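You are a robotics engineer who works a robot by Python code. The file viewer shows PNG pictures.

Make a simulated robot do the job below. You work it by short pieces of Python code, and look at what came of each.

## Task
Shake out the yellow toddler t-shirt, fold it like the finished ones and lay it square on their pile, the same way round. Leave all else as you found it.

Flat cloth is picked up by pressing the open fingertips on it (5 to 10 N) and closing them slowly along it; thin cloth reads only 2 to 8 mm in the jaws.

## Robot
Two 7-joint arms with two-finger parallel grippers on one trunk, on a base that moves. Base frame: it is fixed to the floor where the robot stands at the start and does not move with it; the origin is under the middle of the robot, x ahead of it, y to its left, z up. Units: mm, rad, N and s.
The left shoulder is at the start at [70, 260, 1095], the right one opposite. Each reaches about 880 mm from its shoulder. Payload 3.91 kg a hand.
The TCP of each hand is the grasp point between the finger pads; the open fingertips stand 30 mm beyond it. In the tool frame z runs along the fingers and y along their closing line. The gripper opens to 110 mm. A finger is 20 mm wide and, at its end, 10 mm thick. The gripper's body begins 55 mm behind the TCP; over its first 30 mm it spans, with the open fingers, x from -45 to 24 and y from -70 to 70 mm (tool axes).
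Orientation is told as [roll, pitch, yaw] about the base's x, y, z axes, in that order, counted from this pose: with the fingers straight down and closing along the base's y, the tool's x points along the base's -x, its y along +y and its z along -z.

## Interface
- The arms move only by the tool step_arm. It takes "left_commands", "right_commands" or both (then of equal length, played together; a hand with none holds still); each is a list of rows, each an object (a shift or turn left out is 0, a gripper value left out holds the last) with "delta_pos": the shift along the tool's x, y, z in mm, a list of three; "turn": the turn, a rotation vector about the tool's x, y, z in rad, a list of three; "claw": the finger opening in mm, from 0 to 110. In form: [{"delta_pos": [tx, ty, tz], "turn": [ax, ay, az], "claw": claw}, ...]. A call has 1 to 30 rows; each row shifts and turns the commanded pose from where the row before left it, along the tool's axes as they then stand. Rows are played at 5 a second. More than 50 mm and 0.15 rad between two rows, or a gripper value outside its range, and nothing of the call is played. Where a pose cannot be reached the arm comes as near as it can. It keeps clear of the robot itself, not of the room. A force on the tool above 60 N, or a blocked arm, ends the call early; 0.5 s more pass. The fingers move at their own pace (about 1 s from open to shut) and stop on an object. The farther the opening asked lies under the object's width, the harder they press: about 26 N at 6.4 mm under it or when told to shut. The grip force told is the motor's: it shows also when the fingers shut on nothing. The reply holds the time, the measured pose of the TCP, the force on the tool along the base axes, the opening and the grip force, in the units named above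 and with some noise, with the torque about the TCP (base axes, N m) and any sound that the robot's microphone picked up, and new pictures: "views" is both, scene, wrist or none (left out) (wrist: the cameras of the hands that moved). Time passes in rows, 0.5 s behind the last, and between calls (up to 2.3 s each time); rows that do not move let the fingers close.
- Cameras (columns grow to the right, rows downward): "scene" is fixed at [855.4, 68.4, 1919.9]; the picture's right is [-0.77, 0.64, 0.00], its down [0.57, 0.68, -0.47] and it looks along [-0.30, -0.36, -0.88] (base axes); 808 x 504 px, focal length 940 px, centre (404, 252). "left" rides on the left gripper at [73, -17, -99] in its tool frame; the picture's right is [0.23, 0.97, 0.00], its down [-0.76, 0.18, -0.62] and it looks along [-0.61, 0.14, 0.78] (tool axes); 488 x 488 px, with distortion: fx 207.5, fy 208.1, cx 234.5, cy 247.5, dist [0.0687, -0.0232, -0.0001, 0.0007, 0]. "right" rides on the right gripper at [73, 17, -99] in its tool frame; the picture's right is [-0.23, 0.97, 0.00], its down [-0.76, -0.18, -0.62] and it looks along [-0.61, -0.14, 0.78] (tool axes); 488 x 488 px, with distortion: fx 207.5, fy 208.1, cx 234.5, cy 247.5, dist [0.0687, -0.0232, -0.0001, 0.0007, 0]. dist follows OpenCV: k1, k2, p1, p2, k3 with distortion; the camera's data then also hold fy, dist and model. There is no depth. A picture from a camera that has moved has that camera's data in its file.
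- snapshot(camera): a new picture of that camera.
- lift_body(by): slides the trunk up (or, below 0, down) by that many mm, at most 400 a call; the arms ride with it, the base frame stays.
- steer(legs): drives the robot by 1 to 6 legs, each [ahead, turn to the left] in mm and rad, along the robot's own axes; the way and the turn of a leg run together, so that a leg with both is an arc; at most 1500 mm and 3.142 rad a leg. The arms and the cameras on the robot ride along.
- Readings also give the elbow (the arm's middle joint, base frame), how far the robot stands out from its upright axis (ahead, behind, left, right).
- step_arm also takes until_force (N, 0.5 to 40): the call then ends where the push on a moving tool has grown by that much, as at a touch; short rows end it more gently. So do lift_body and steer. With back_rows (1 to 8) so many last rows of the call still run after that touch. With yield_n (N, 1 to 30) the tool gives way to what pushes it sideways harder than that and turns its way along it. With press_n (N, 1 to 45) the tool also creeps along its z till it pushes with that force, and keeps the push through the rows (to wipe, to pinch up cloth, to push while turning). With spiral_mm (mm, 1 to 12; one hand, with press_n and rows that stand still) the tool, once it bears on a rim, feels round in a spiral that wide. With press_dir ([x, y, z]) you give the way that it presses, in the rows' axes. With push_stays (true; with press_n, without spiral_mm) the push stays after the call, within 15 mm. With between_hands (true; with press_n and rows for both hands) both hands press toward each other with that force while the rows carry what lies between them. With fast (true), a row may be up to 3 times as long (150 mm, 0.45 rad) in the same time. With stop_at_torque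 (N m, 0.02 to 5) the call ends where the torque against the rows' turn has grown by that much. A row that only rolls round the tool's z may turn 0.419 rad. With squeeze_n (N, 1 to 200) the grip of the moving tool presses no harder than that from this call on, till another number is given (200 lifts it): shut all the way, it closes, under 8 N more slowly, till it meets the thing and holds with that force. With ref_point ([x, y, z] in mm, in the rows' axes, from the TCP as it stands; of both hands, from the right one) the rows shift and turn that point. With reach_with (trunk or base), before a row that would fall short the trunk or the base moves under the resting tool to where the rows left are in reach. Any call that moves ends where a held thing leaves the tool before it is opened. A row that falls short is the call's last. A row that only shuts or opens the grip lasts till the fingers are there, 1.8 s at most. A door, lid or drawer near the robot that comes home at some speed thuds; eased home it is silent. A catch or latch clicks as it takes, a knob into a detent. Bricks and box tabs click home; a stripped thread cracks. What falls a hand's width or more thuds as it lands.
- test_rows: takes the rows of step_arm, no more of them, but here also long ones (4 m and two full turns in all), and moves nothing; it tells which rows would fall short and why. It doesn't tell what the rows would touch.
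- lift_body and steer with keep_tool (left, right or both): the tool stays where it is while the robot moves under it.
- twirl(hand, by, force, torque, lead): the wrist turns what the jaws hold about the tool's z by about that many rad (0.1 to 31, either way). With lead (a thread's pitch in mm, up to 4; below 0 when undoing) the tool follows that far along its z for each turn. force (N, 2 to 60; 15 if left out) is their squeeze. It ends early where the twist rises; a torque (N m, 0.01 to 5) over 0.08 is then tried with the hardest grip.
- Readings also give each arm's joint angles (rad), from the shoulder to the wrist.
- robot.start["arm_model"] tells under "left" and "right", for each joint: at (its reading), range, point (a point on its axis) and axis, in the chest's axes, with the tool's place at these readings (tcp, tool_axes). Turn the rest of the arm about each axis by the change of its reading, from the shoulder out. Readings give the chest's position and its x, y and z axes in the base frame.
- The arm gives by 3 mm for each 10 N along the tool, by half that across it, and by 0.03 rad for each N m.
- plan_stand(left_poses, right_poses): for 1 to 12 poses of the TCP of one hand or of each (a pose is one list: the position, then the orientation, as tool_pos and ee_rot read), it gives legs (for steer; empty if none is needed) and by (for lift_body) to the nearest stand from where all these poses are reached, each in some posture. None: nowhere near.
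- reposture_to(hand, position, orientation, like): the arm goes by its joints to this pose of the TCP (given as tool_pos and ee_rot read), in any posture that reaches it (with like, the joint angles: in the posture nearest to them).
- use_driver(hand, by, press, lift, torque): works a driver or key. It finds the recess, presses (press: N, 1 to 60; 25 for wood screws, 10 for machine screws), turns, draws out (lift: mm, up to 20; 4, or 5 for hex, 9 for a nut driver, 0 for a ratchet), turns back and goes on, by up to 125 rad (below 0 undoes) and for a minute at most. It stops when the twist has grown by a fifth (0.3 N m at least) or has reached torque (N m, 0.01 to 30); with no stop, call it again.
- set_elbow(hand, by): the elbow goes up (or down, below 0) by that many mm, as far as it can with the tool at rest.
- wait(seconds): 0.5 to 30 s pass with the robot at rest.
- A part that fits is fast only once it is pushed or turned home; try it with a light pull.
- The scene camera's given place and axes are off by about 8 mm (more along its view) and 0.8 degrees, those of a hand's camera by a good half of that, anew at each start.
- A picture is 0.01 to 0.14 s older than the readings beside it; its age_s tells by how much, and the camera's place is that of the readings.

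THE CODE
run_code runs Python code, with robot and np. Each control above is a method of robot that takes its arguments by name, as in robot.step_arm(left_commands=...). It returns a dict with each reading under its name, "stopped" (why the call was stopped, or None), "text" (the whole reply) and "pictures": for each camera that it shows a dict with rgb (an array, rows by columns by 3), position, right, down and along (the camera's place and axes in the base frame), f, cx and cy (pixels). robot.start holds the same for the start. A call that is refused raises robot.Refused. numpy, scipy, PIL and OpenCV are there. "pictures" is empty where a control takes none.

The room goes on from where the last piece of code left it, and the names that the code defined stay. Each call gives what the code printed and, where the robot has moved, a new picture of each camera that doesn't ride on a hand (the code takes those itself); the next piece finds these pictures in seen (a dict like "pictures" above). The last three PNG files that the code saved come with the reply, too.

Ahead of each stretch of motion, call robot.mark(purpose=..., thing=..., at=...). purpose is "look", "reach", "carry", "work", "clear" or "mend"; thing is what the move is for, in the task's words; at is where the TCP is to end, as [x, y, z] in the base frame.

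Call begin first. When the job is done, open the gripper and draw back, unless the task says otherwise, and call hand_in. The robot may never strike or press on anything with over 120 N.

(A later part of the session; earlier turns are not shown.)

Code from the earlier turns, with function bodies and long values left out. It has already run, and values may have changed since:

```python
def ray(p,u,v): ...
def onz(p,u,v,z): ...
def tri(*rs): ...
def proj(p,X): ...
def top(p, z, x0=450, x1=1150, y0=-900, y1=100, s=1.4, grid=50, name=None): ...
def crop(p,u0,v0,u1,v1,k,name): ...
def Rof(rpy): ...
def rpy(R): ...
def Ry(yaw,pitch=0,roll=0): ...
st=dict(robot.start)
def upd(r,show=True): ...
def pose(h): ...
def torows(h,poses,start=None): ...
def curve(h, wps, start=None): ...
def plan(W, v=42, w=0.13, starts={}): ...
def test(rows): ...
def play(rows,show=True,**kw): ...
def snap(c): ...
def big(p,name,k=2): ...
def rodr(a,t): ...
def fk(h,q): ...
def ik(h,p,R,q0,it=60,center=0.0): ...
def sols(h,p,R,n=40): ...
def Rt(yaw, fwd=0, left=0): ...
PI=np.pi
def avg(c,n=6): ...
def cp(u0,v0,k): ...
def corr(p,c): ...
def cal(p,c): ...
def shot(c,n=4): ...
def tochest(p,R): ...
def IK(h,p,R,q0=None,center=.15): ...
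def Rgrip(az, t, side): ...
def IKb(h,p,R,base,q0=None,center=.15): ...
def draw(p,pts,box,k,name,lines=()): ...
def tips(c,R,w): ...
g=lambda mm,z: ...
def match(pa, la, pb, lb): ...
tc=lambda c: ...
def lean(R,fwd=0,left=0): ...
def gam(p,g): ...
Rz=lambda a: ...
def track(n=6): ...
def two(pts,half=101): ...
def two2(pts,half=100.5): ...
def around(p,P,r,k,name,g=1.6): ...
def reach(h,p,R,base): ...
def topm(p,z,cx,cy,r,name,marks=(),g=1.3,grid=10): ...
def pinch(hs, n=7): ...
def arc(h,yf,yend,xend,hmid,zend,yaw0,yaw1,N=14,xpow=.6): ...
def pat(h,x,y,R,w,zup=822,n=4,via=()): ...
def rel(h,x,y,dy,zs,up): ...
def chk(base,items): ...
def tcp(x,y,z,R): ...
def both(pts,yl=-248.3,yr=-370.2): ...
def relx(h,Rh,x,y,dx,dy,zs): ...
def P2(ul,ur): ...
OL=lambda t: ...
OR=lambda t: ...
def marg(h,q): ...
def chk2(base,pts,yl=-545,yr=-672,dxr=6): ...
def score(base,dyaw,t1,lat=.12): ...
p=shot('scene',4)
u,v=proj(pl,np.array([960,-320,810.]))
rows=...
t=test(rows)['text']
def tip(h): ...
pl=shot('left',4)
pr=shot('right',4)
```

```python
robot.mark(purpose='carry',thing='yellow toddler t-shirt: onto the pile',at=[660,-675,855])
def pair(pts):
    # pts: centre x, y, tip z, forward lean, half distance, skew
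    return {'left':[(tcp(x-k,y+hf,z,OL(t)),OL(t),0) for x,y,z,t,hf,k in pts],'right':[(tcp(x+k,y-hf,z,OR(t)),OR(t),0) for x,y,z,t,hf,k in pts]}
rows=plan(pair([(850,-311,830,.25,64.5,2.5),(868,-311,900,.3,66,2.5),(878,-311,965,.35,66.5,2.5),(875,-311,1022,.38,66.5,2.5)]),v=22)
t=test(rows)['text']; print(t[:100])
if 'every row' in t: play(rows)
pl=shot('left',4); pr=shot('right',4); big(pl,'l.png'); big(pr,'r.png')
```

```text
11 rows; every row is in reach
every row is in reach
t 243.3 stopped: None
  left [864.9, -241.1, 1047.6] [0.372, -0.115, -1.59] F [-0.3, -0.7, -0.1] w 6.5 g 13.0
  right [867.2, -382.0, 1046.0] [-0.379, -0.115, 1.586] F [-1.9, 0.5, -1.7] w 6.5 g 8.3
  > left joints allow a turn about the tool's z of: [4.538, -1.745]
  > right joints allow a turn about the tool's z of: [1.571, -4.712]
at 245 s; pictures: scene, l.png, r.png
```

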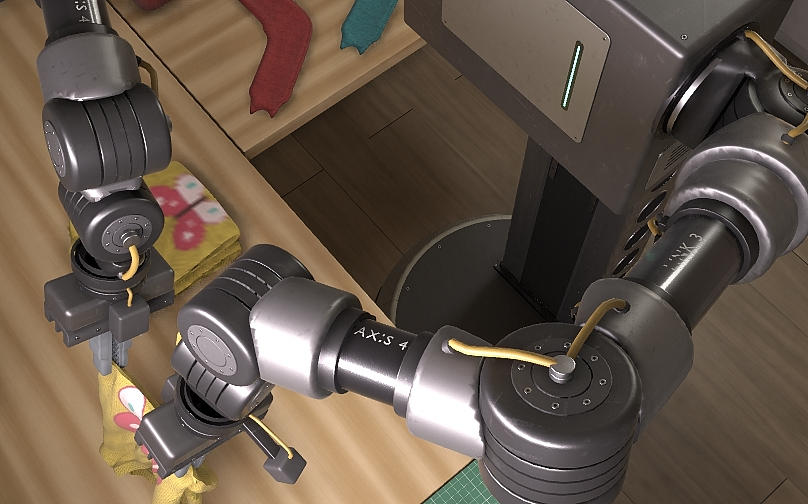

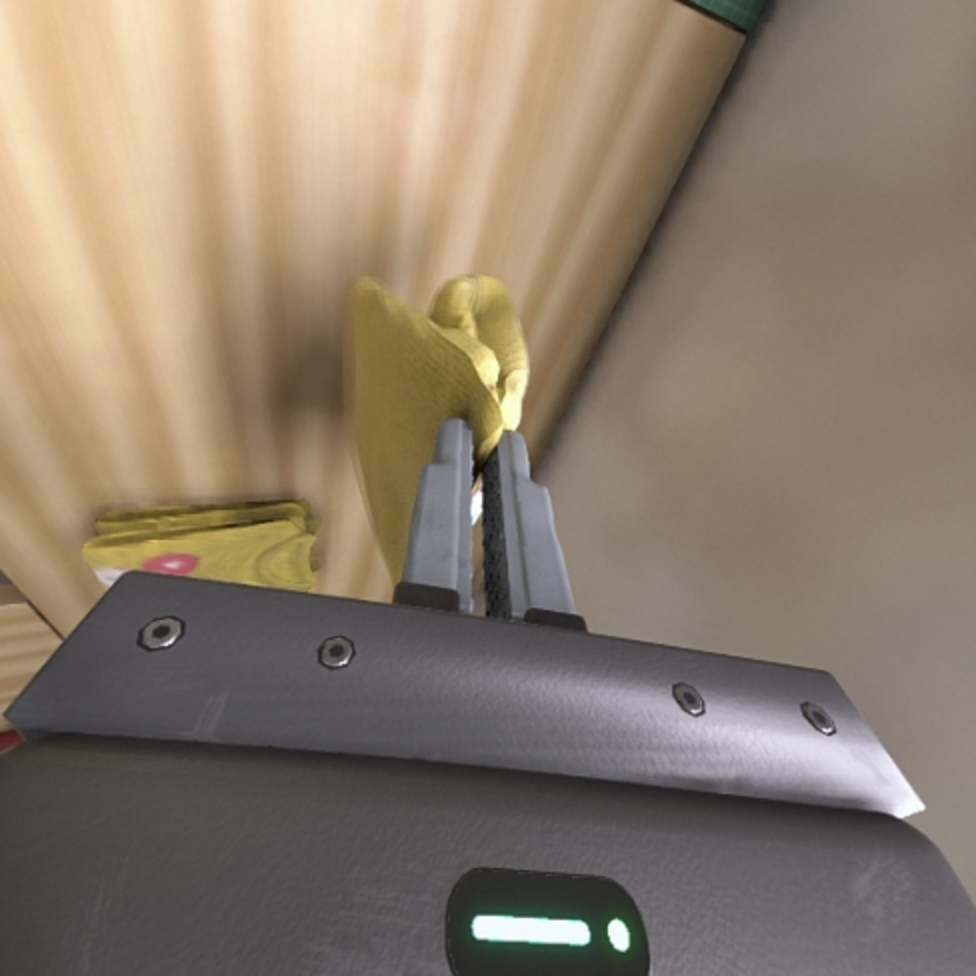

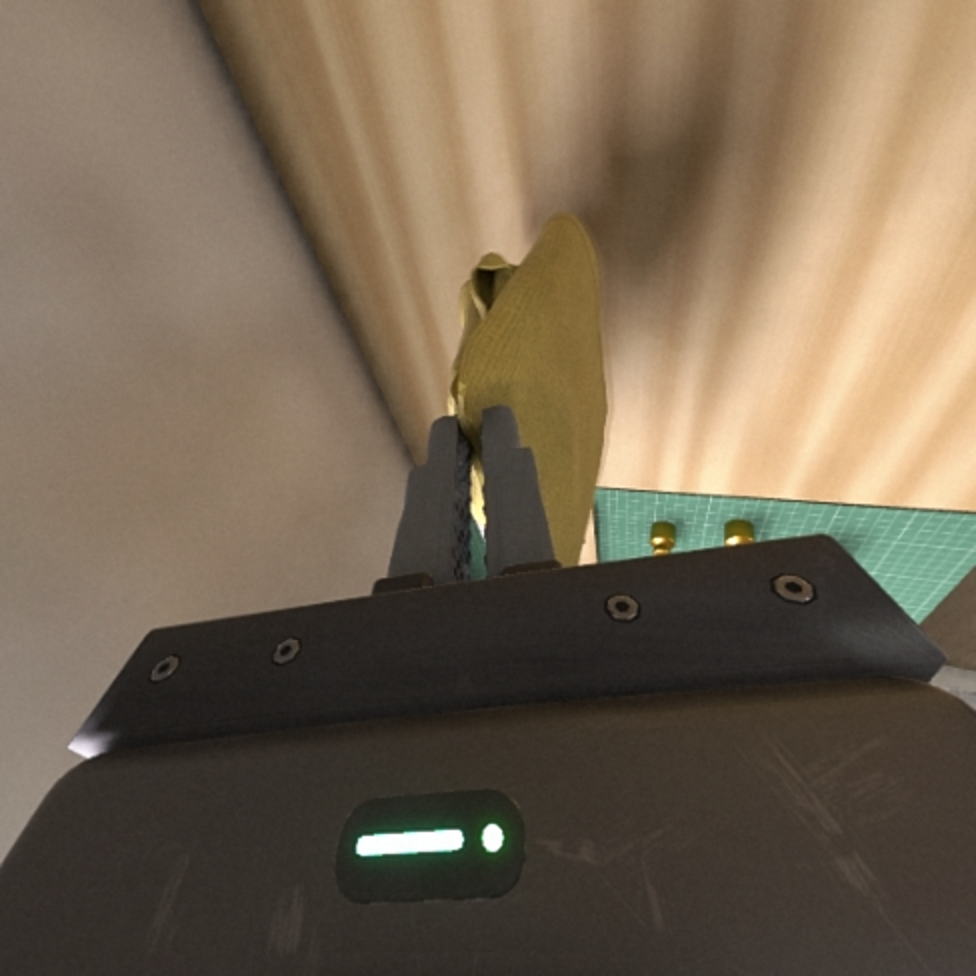

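```python
print(st['right_elbow'],st['left_elbow'])
r=upd(robot.steer(legs=[[0,-0.51]])); print(st['robot x, y, heading'],tip('left'),tip('right'))
if not r['stopped'] and min(st['left_width'],st['right_width'])>2:
    # turn the pair back about its middle
    a,b=tip('left'),tip('right'); m0=(a+b)/2; Ra,Rb=pose('left')[1],pose('right')[1]
    m1=np.array([812,-608,1020.]); ang0=np.arctan2(*(a-b)[[1,0]])-PI/2-np.arctan2(2.5,66.5)
    print(m0,ang0)
    Wd={'left':[],'right':[]}
    for s in(.33,.66,1.):
        Q=Rz(ang0*(1-s)); m=m0+(m1-m0)*s
        for h,O,off in(('left',OL,[-2.5,66.5,0]),('right',OR,[2.5,-66.5,0])):
            R=Q@O(.38); Wd[h].append((m+Q@np.array(off)-30*R[:,2],R,0))
    rows=plan(Wd,v=20,w=.08); t=test(rows)['text']; print(t[:200])
    if 'every row' in t: play(rows)
pl=shot('left',4); pr=shot('right',4); big(pl,'l.png'); big(pr,'r.png')
```

```text
[686.0, -624.0, 1345.0] [670.0, -3.0, 1339.0]
t 247.7 stopped: None
  left [834.4, -554.9, 1046.8] [0.372, -0.114, -2.098] F [-0.5, -0.5, -0.2] w 6.5 g 12.3
  right [768.0, -679.0, 1046.0] [-0.382, -0.119, 1.079] F [-1.6, 1.2, -1.1] w 6.5 g 8.1
[245.8, -335.5, -0.484] [ 842.22 -563.13 1019.03] [ 779.42 -681.37 1018.36]
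[ 810.82 -622.25 1018.7 ] -0.5258701635561159
7 rows; every row is in reach
every row is in reach
t 250.1 stopped: None
  left [798.8, -536.9, 1047.3] [0.384, -0.117, -1.592] F [-0.5, -0.5, 0.0] w 6.5 g 12.2
  right [803.5, -676.8, 1047.5] [-0.382, -0.115, 1.595] F [-1.9, 1.1, -0.6] w 6.5 g 7.5
  > left joints allow a turn about the tool's z of: [5.236, -0.873]
  > right joints allow a turn about the tool's z of: [2.443, -4.189]
at 251 s; pictures: scene, l.png, r.png
```

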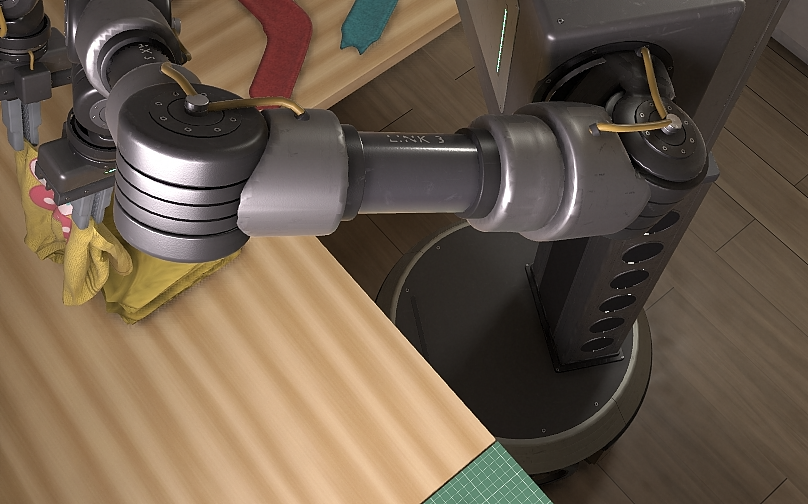

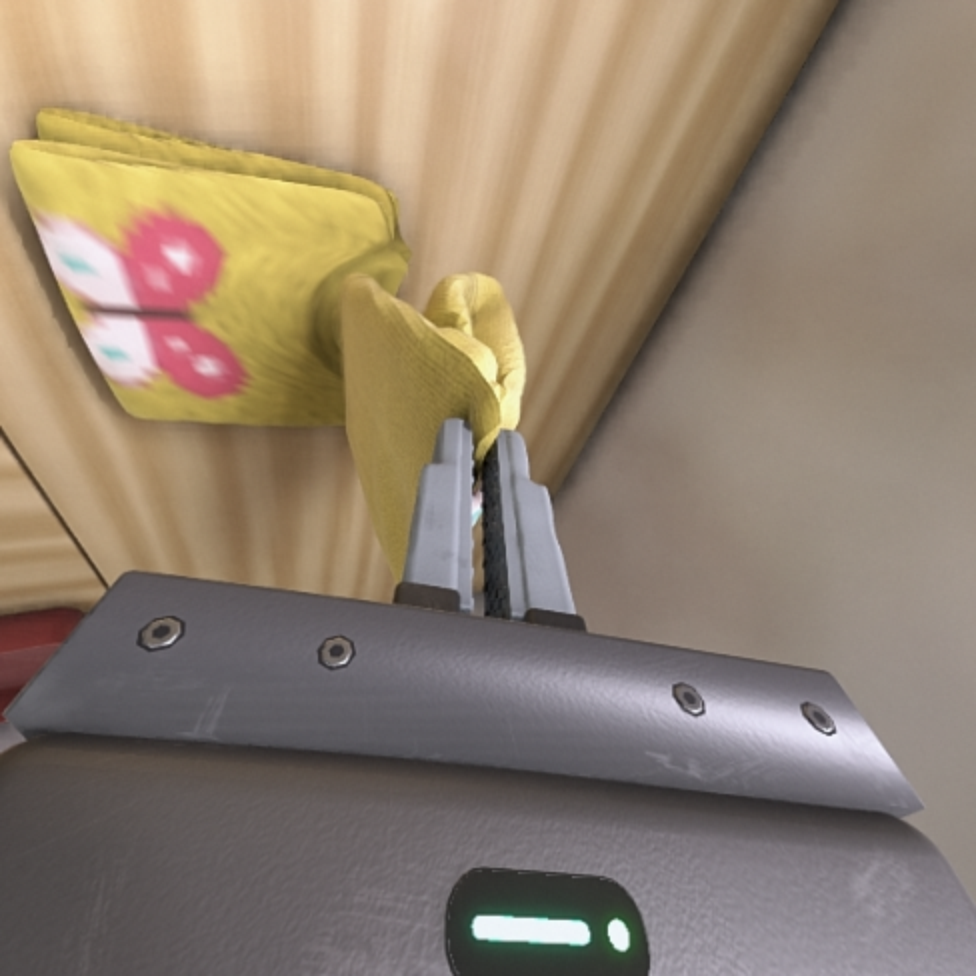

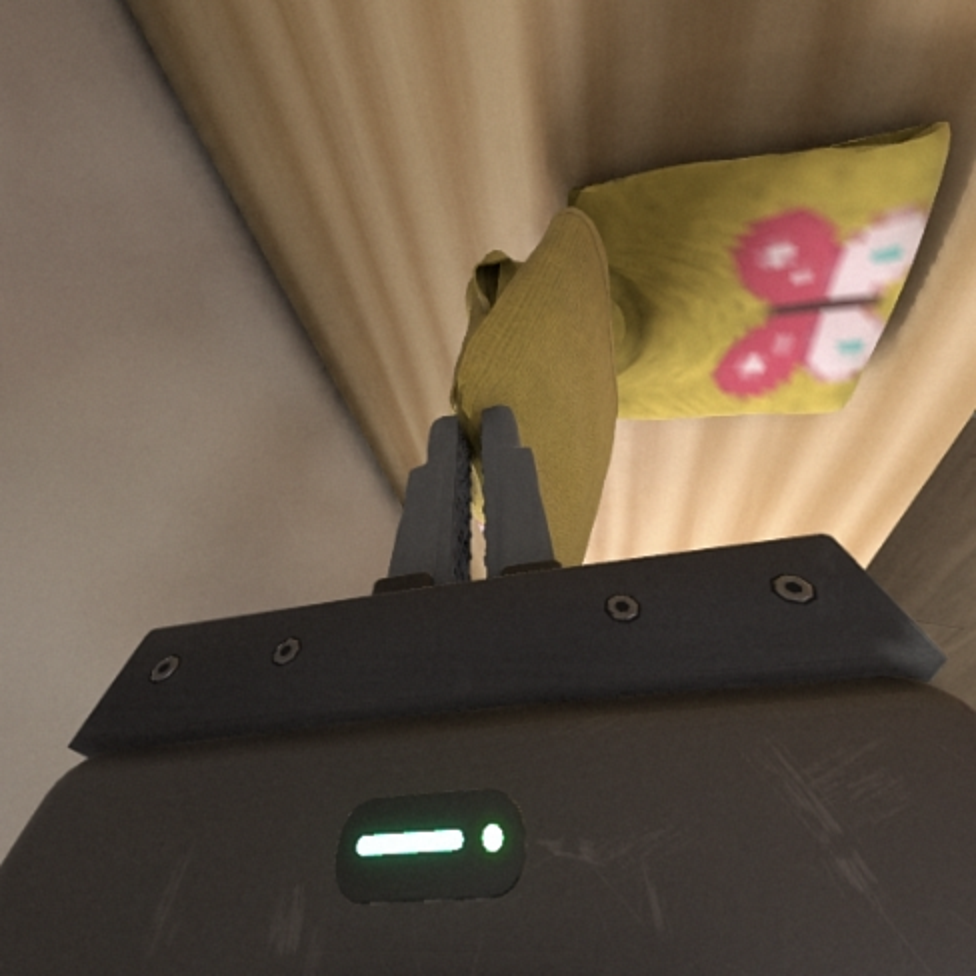

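```python
p=shot('scene',4)
crop(gam(p,1.3),0,130,200,340,5,'c.png')
top(gam(pl,1.0),813,x0=620,x1=920,y0=-740,y1=-480,s=3.2,grid=20,name='a.png')
top(gam(pr,1.3),813,x0=620,x1=920,y0=-740,y1=-480,s=3.2,grid=20,name='b.png')
print(pl['position'],pr['position'])
```

```text
[ 748.01 -450.9  1120.31] [ 754.56 -762.7  1125.5 ]
at 251 s; pictures: c.png, a.png, b.png
```

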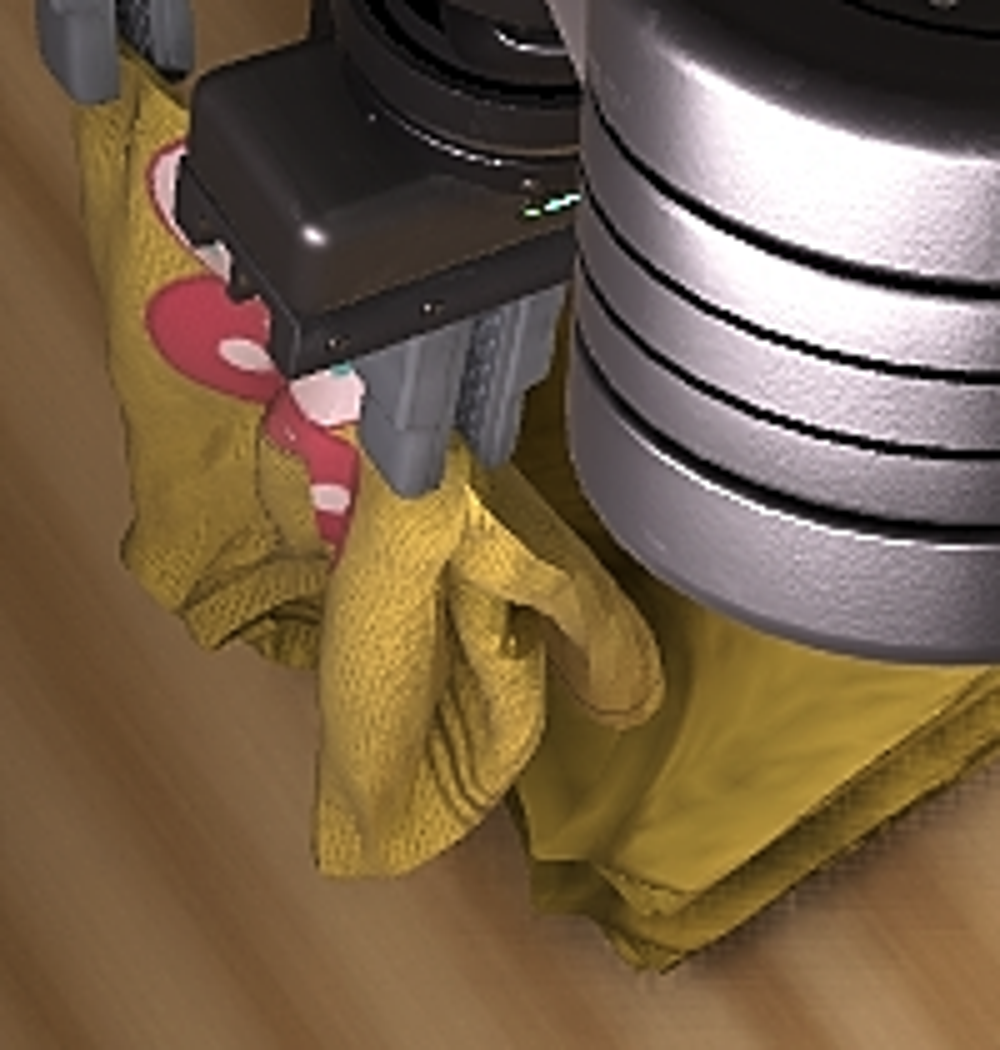

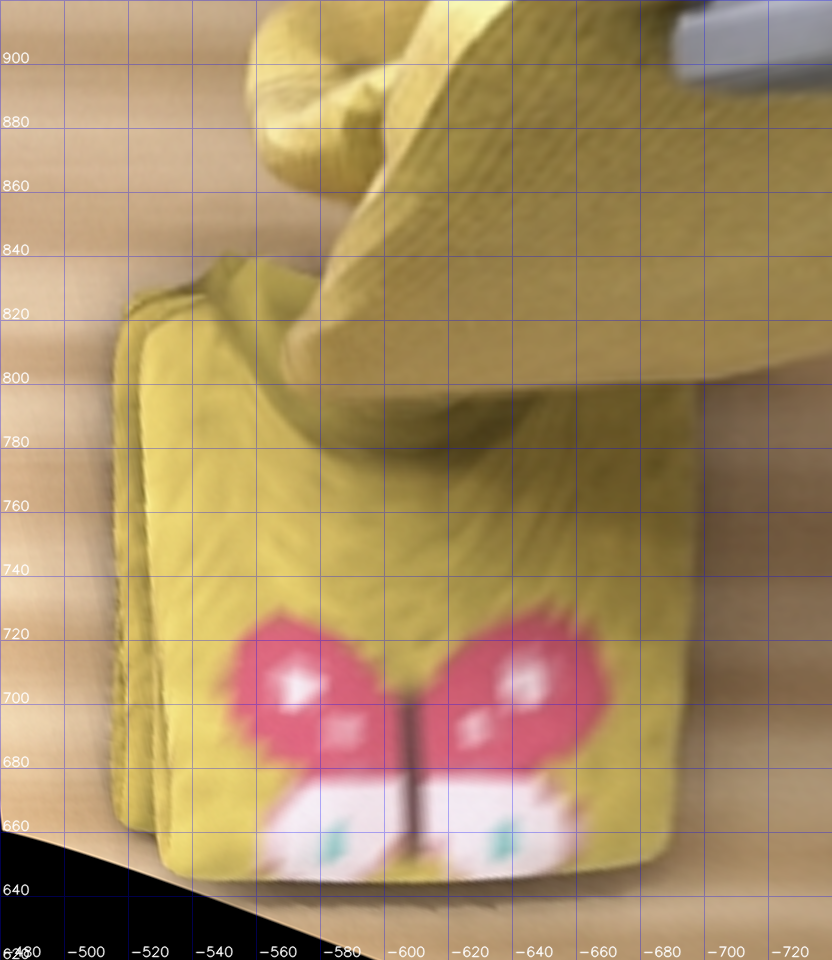

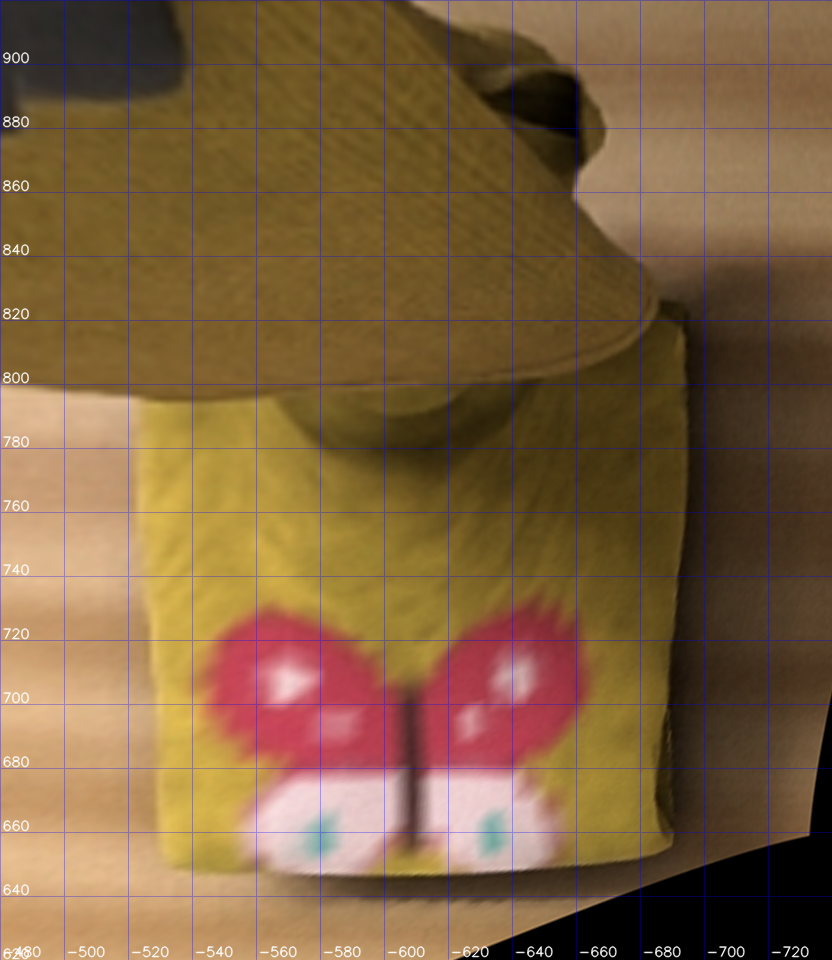

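```python
rows=plan(pair([(830,-606,1003,.47,66.5,2.5),(836,-606,978,.56,66.5,2.5)]),v=12,w=.05)
t=test(rows)['text']; print(t[:200])
if 'every row' in t: play(rows)
pl=shot('left',4); pr=shot('right',4); p=shot('scene',4)
crop(gam(p,1.3),0,150,200,360,5,'c.png'); big(pl,'l.png'); big(pr,'r.png')
```

```text
5 rows; every row is in reach
every row is in reach
t 252.9 stopped: None
  left [817.4, -537.0, 1003.5] [0.557, -0.117, -1.607] F [-0.4, -0.6, -0.3] w 6.2 g 11.7
  right [822.5, -676.4, 1003.5] [-0.564, -0.119, 1.6] F [-2.5, 1.3, -1.0] w 6.5 g 8.2
  > left joints allow a turn about the tool's z of: [5.236, -0.873]
  > right joints allow a turn about the tool's z of: [2.618, -4.014]
at 255 s; pictures: scene, c.png, l.png, r.png
```

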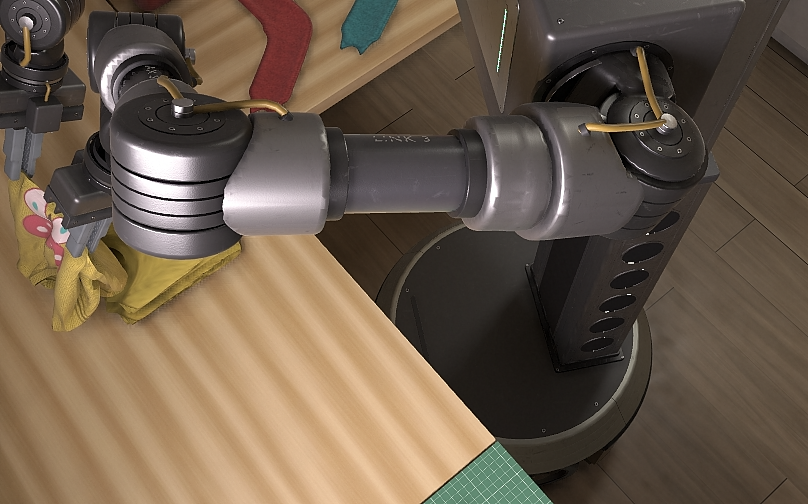

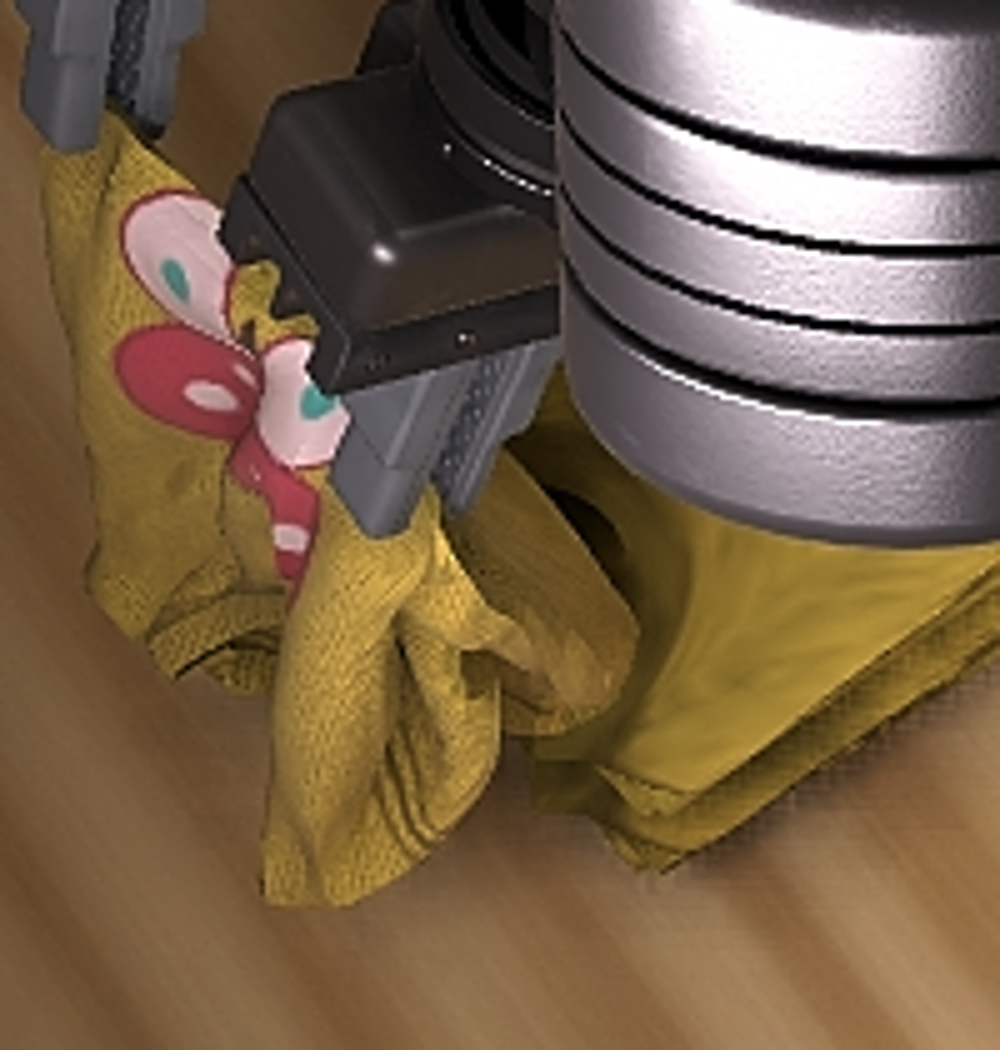

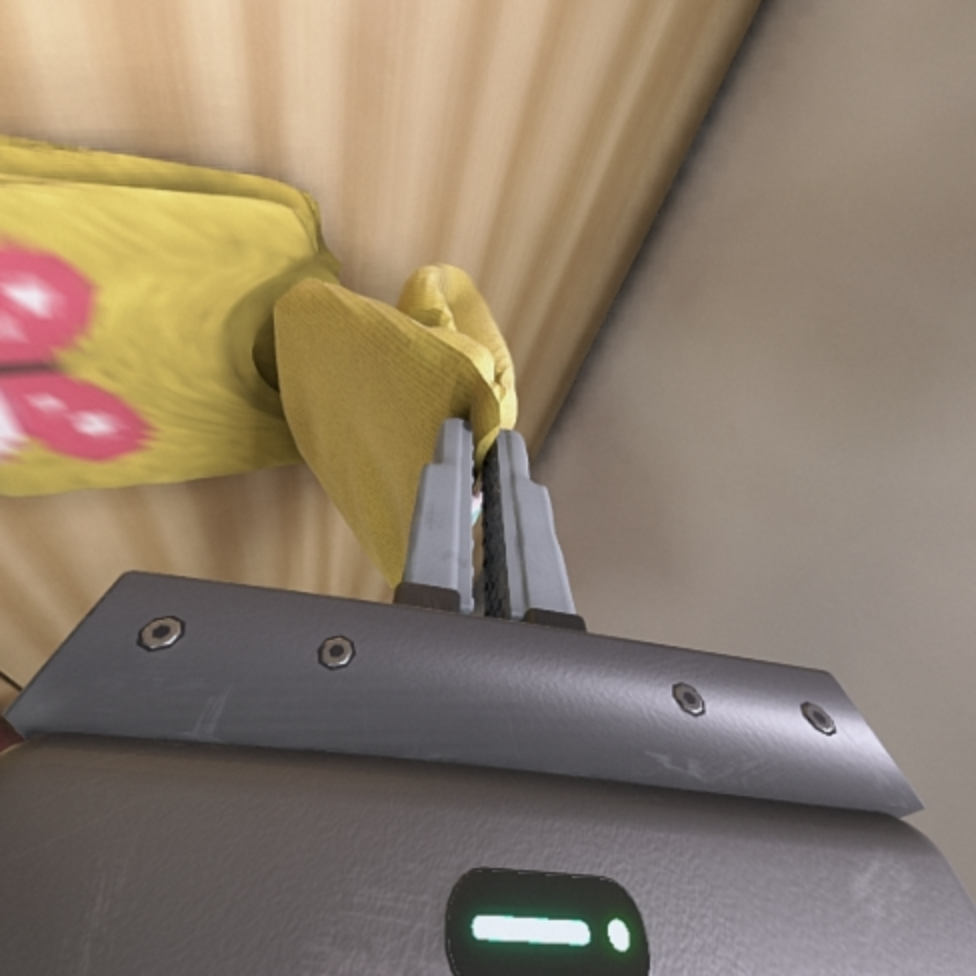

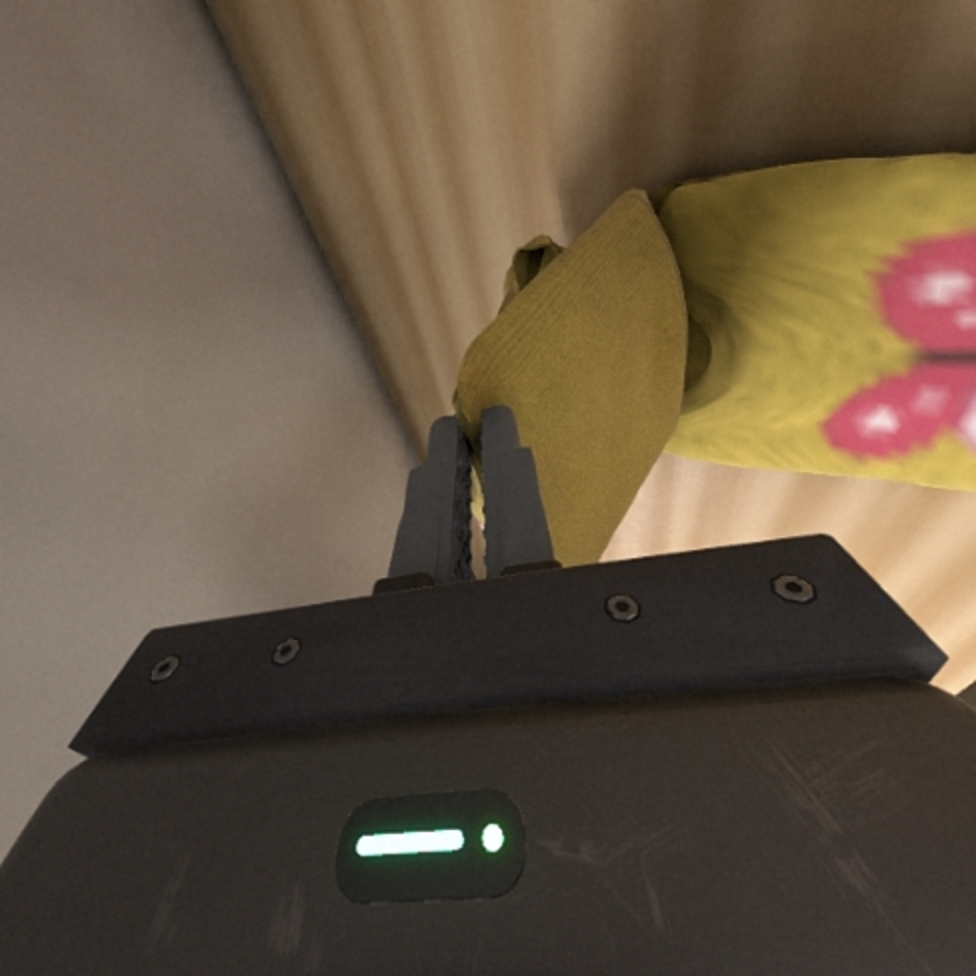

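```python
c_=cp(0,150,5)
hs=[c_(*x) for x in [(530,735),(570,728),(605,712),(628,680),(638,640),(620,595),(560,515),(510,450)]]
hl=[(x/2,y/2) for x,y in [(330,283),(305,280),(285,293),(274,308),(275,350),(282,400),(300,450),(340,510),(395,585)]]
print('scene-left'); match(p,hs,pl,hl)
hr=[(x/2,y/2) for x,y in [(630,190),(645,195),(665,230),(682,280),(688,330),(685,390),(675,430),(640,490),(600,560)]]
print('left-right'); match(pl,hl,pr,hr)
top(gam(pl,1.0),813,x0=680,x1=940,y0=-740,y1=-480,s=3.2,grid=20,name='a.png')
top(gam(pr,1.3),813,x0=680,x1=940,y0=-740,y1=-480,s=3.2,grid=20,name='b.png')
top(gam(p,1.3),813,x0=680,x1=940,y0=-740,y1=-480,s=3.2,grid=20,name='c.png')
```

```text
scene-left
   [ 836.5 -664.2  639.3] 0.2
   [ 830.4 -558.1  816.9] 0.0
   [ 820.9 -559.4  811.8] 0.3
   [ 812.7 -545.9  843. ] 0.4
   [ 806.9 -526.5  890. ] 0.0
   [ 800.5 -578.5  824.7] 0.1
   [ 800.3 -609.2  824.3] 0.2
   [ 800.8 -629.4  831.8] 0.1
left-right
   [ 896.4 -644.8  616.6] 0.0
   [ 863.4 -629.5  648.9] 0.0
   [ 832.  -613.9  710.6] 0.1
   [ 800.8 -569.1  826. ] 0.0
   [ 800.8 -598.3  818.2] 0.0
   [ 794.3 -603.4  859.9] 0.0
   [ 808.4 -666.5  833.1] 0.1
   [ 798.5 -602.5  945.2] 0.1
   [ 804.2 -613.7  981. ] 7.4
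at 255 s; pictures: a.png, b.png, c.png
```

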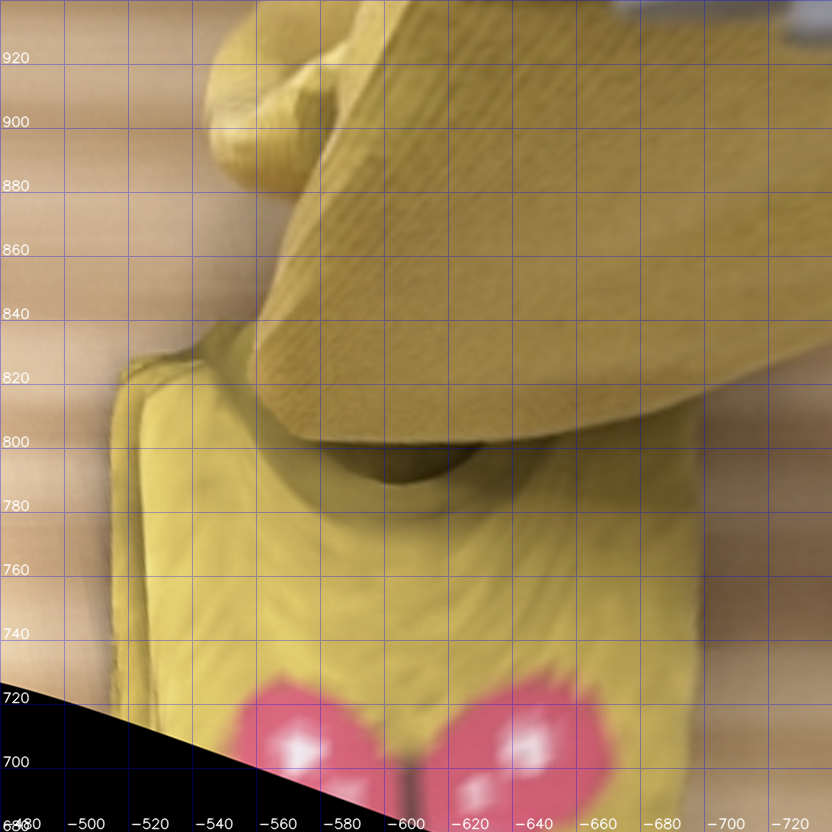

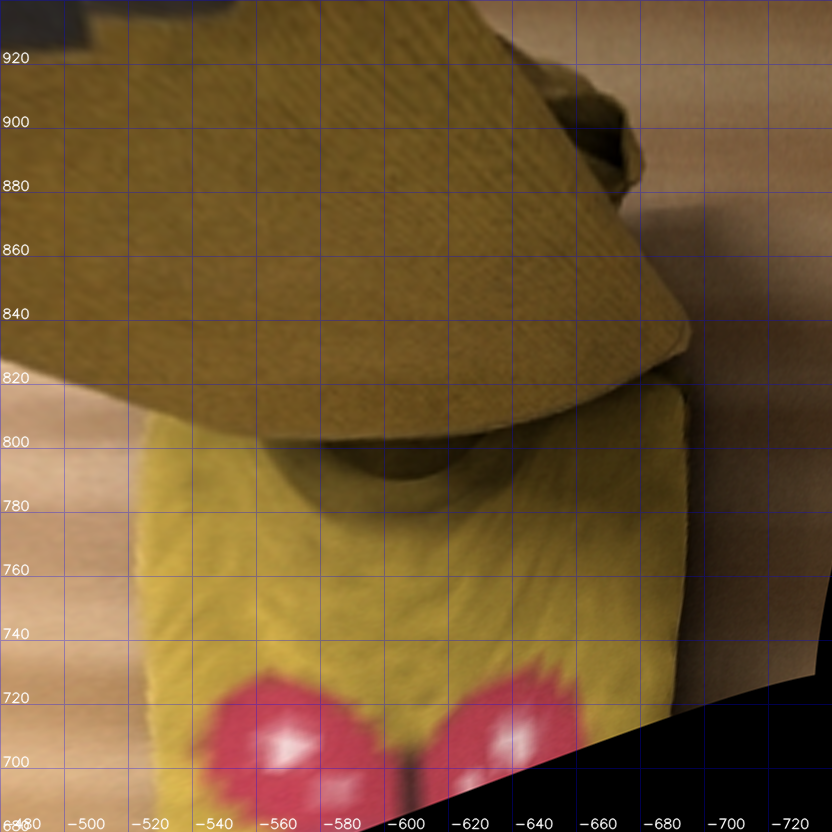

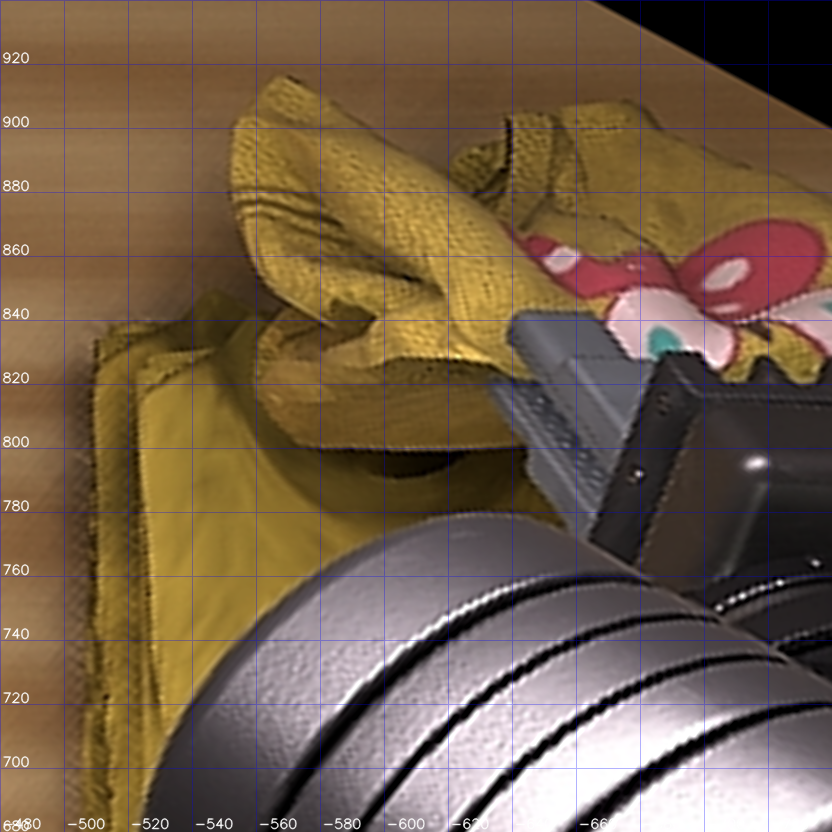

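```python
rows=plan(pair([(850,-605,984,.56,66.5,2.5),(859,-605,979,.56,66.5,2.5),(848,-605,970,.56,66.5,2.5),(820,-605,964,.55,66.5,2.5),(790,-605,954,.54,66.5,2.5),(762,-605,938,.53,66.5,2.5)]),v=13,w=.05)
t=test(rows)['text']; print(t[:200])
if 'every row' in t: play(rows)
pl=shot('left',4); pr=shot('right',4); p=shot('scene',4)
crop(gam(p,1.3),30,130,250,350,4,'c.png'); big(pl,'l.png'); big(pr,'r.png')
```

```text
11 rows; every row is in reach
every row is in reach
t 257.4 stopped: None
  left [743.4, -535.8, 963.0] [0.538, -0.112, -1.602] F [-0.6, -0.8, 0.0] w 6.2 g 12.5
  right [749.3, -675.9, 963.8] [-0.532, -0.11, 1.604] F [-2.3, 1.4, -0.8] w 6.5 g 7.3
  > left joints allow a turn about the tool's z of: [5.585, -0.524]
  > right joints allow a turn about the tool's z of: [2.269, -4.014]
at 258 s; pictures: scene, c.png, l.png, r.png
```

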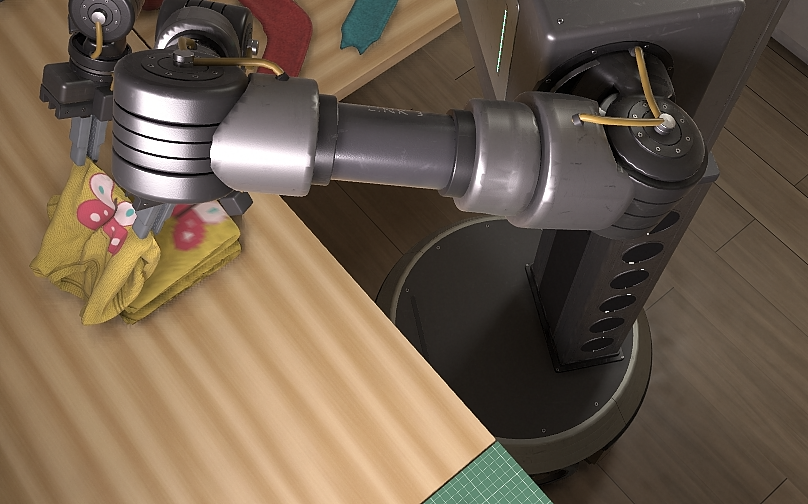

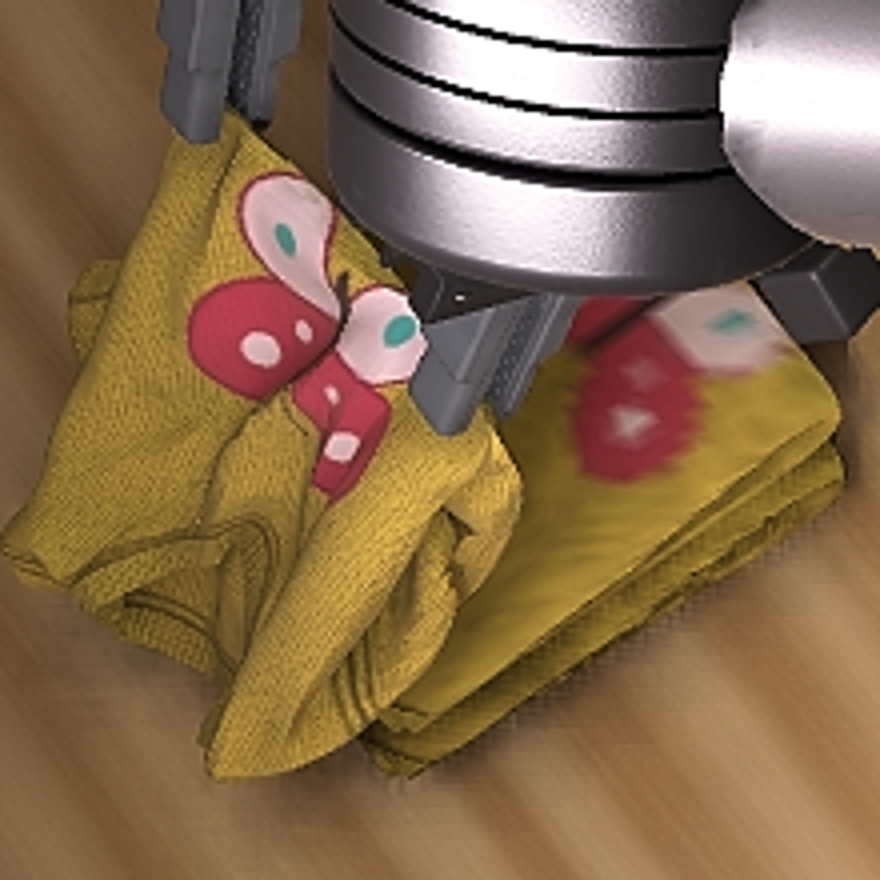

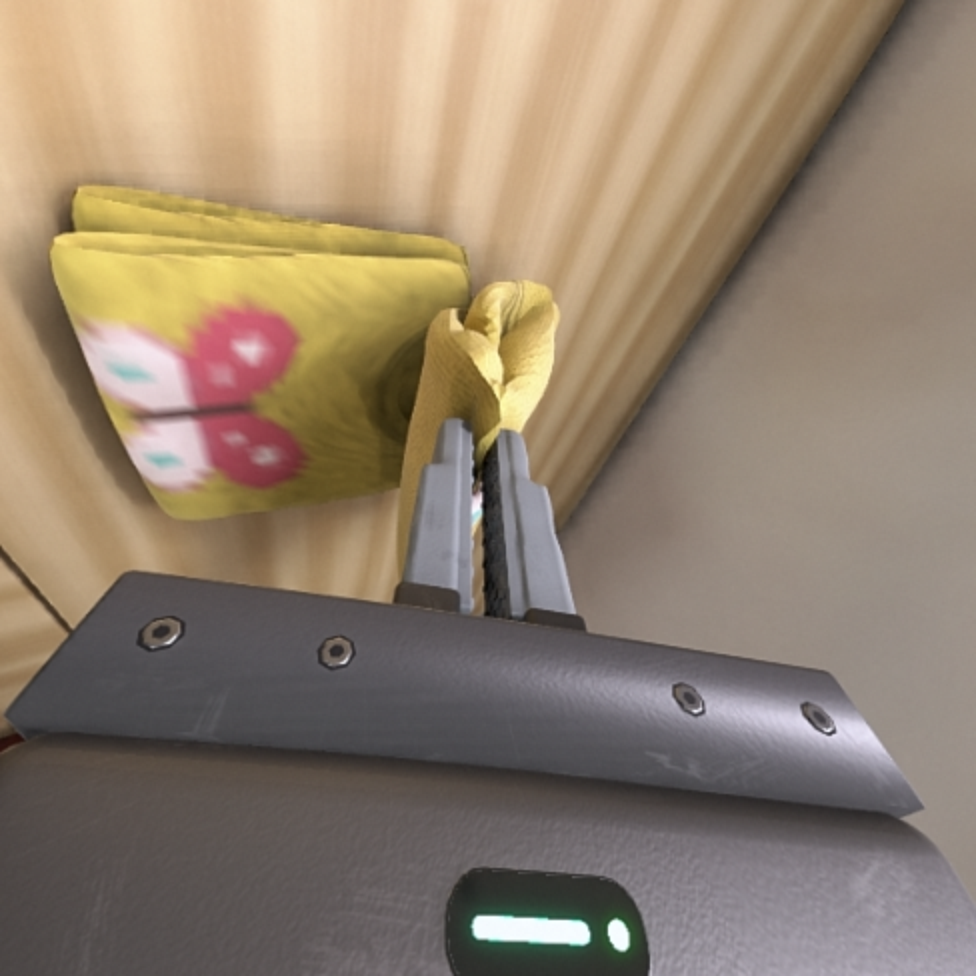

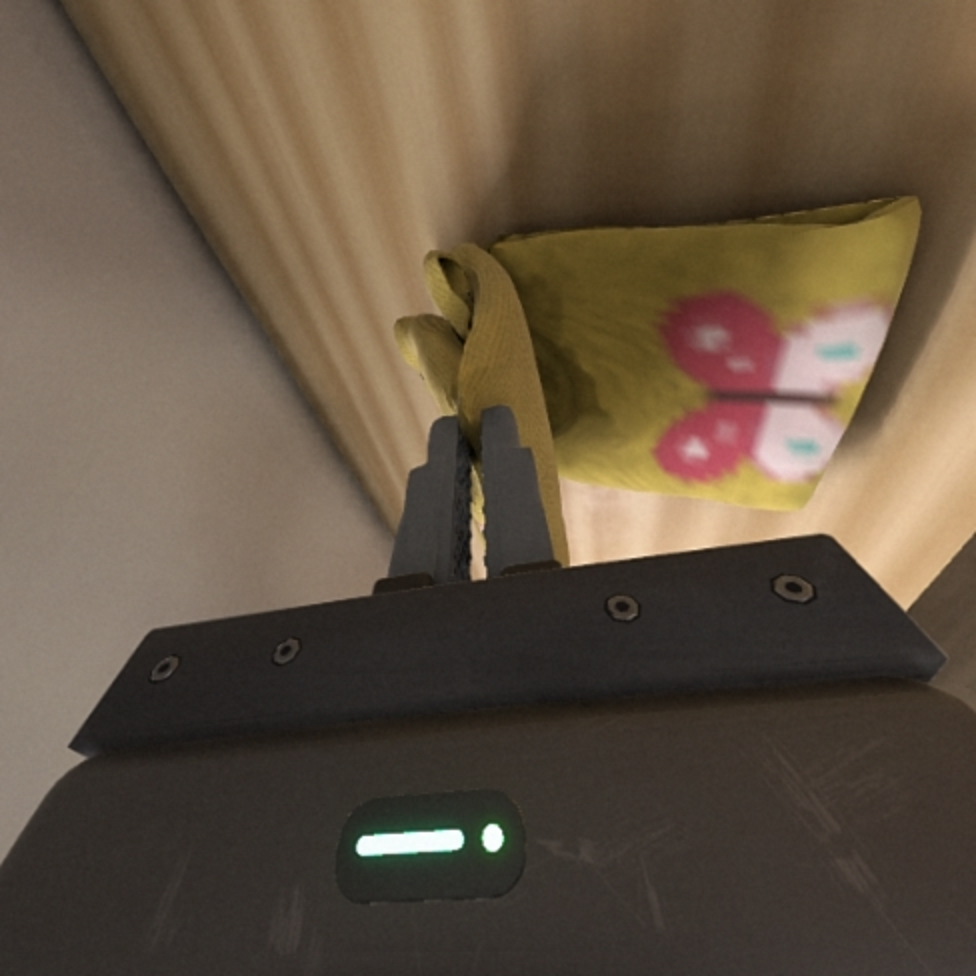

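```python
rows=plan(pair([(725,-605,910,.52,66.5,2.5),(695,-605,875,.5,66.5,2.5),(677,-605,846,.48,66.5,2.5)]),v=15,w=.05)
t=test(rows)['text']; print(t[:300])
if 'every row' in t: play(rows)
pl=shot('left',4); pr=shot('right',4); p=shot('scene',4)
top(gam(pl,1.0),825,x0=600,x1=890,y0=-740,y1=-480,s=3.2,grid=20,name='a.png')
top(gam(pr,1.3),825,x0=600,x1=890,y0=-740,y1=-480,s=3.2,grid=20,name='b.png')
top(gam(p,1.3),830,x0=600,x1=890,y0=-740,y1=-480,s=3.2,grid=20,name='c.png')
```

```text
9 rows; every row is in reach
every row is in reach
t 259.8 stopped: None
  left [661.7, -534.8, 873.3] [0.483, -0.119, -1.595] F [-0.4, -0.5, 0.3] w 6.5 g 12.2
  right [665.5, -674.2, 872.5] [-0.487, -0.115, 1.599] F [-1.8, 1.1, -0.5] w 6.5 g 8.2
  > left joints allow a turn about the tool's z of: [5.585, -0.349]
  > right joints allow a turn about the tool's z of: [2.269, -4.014]
at 261 s; pictures: scene, a.png, b.png, c.png
```

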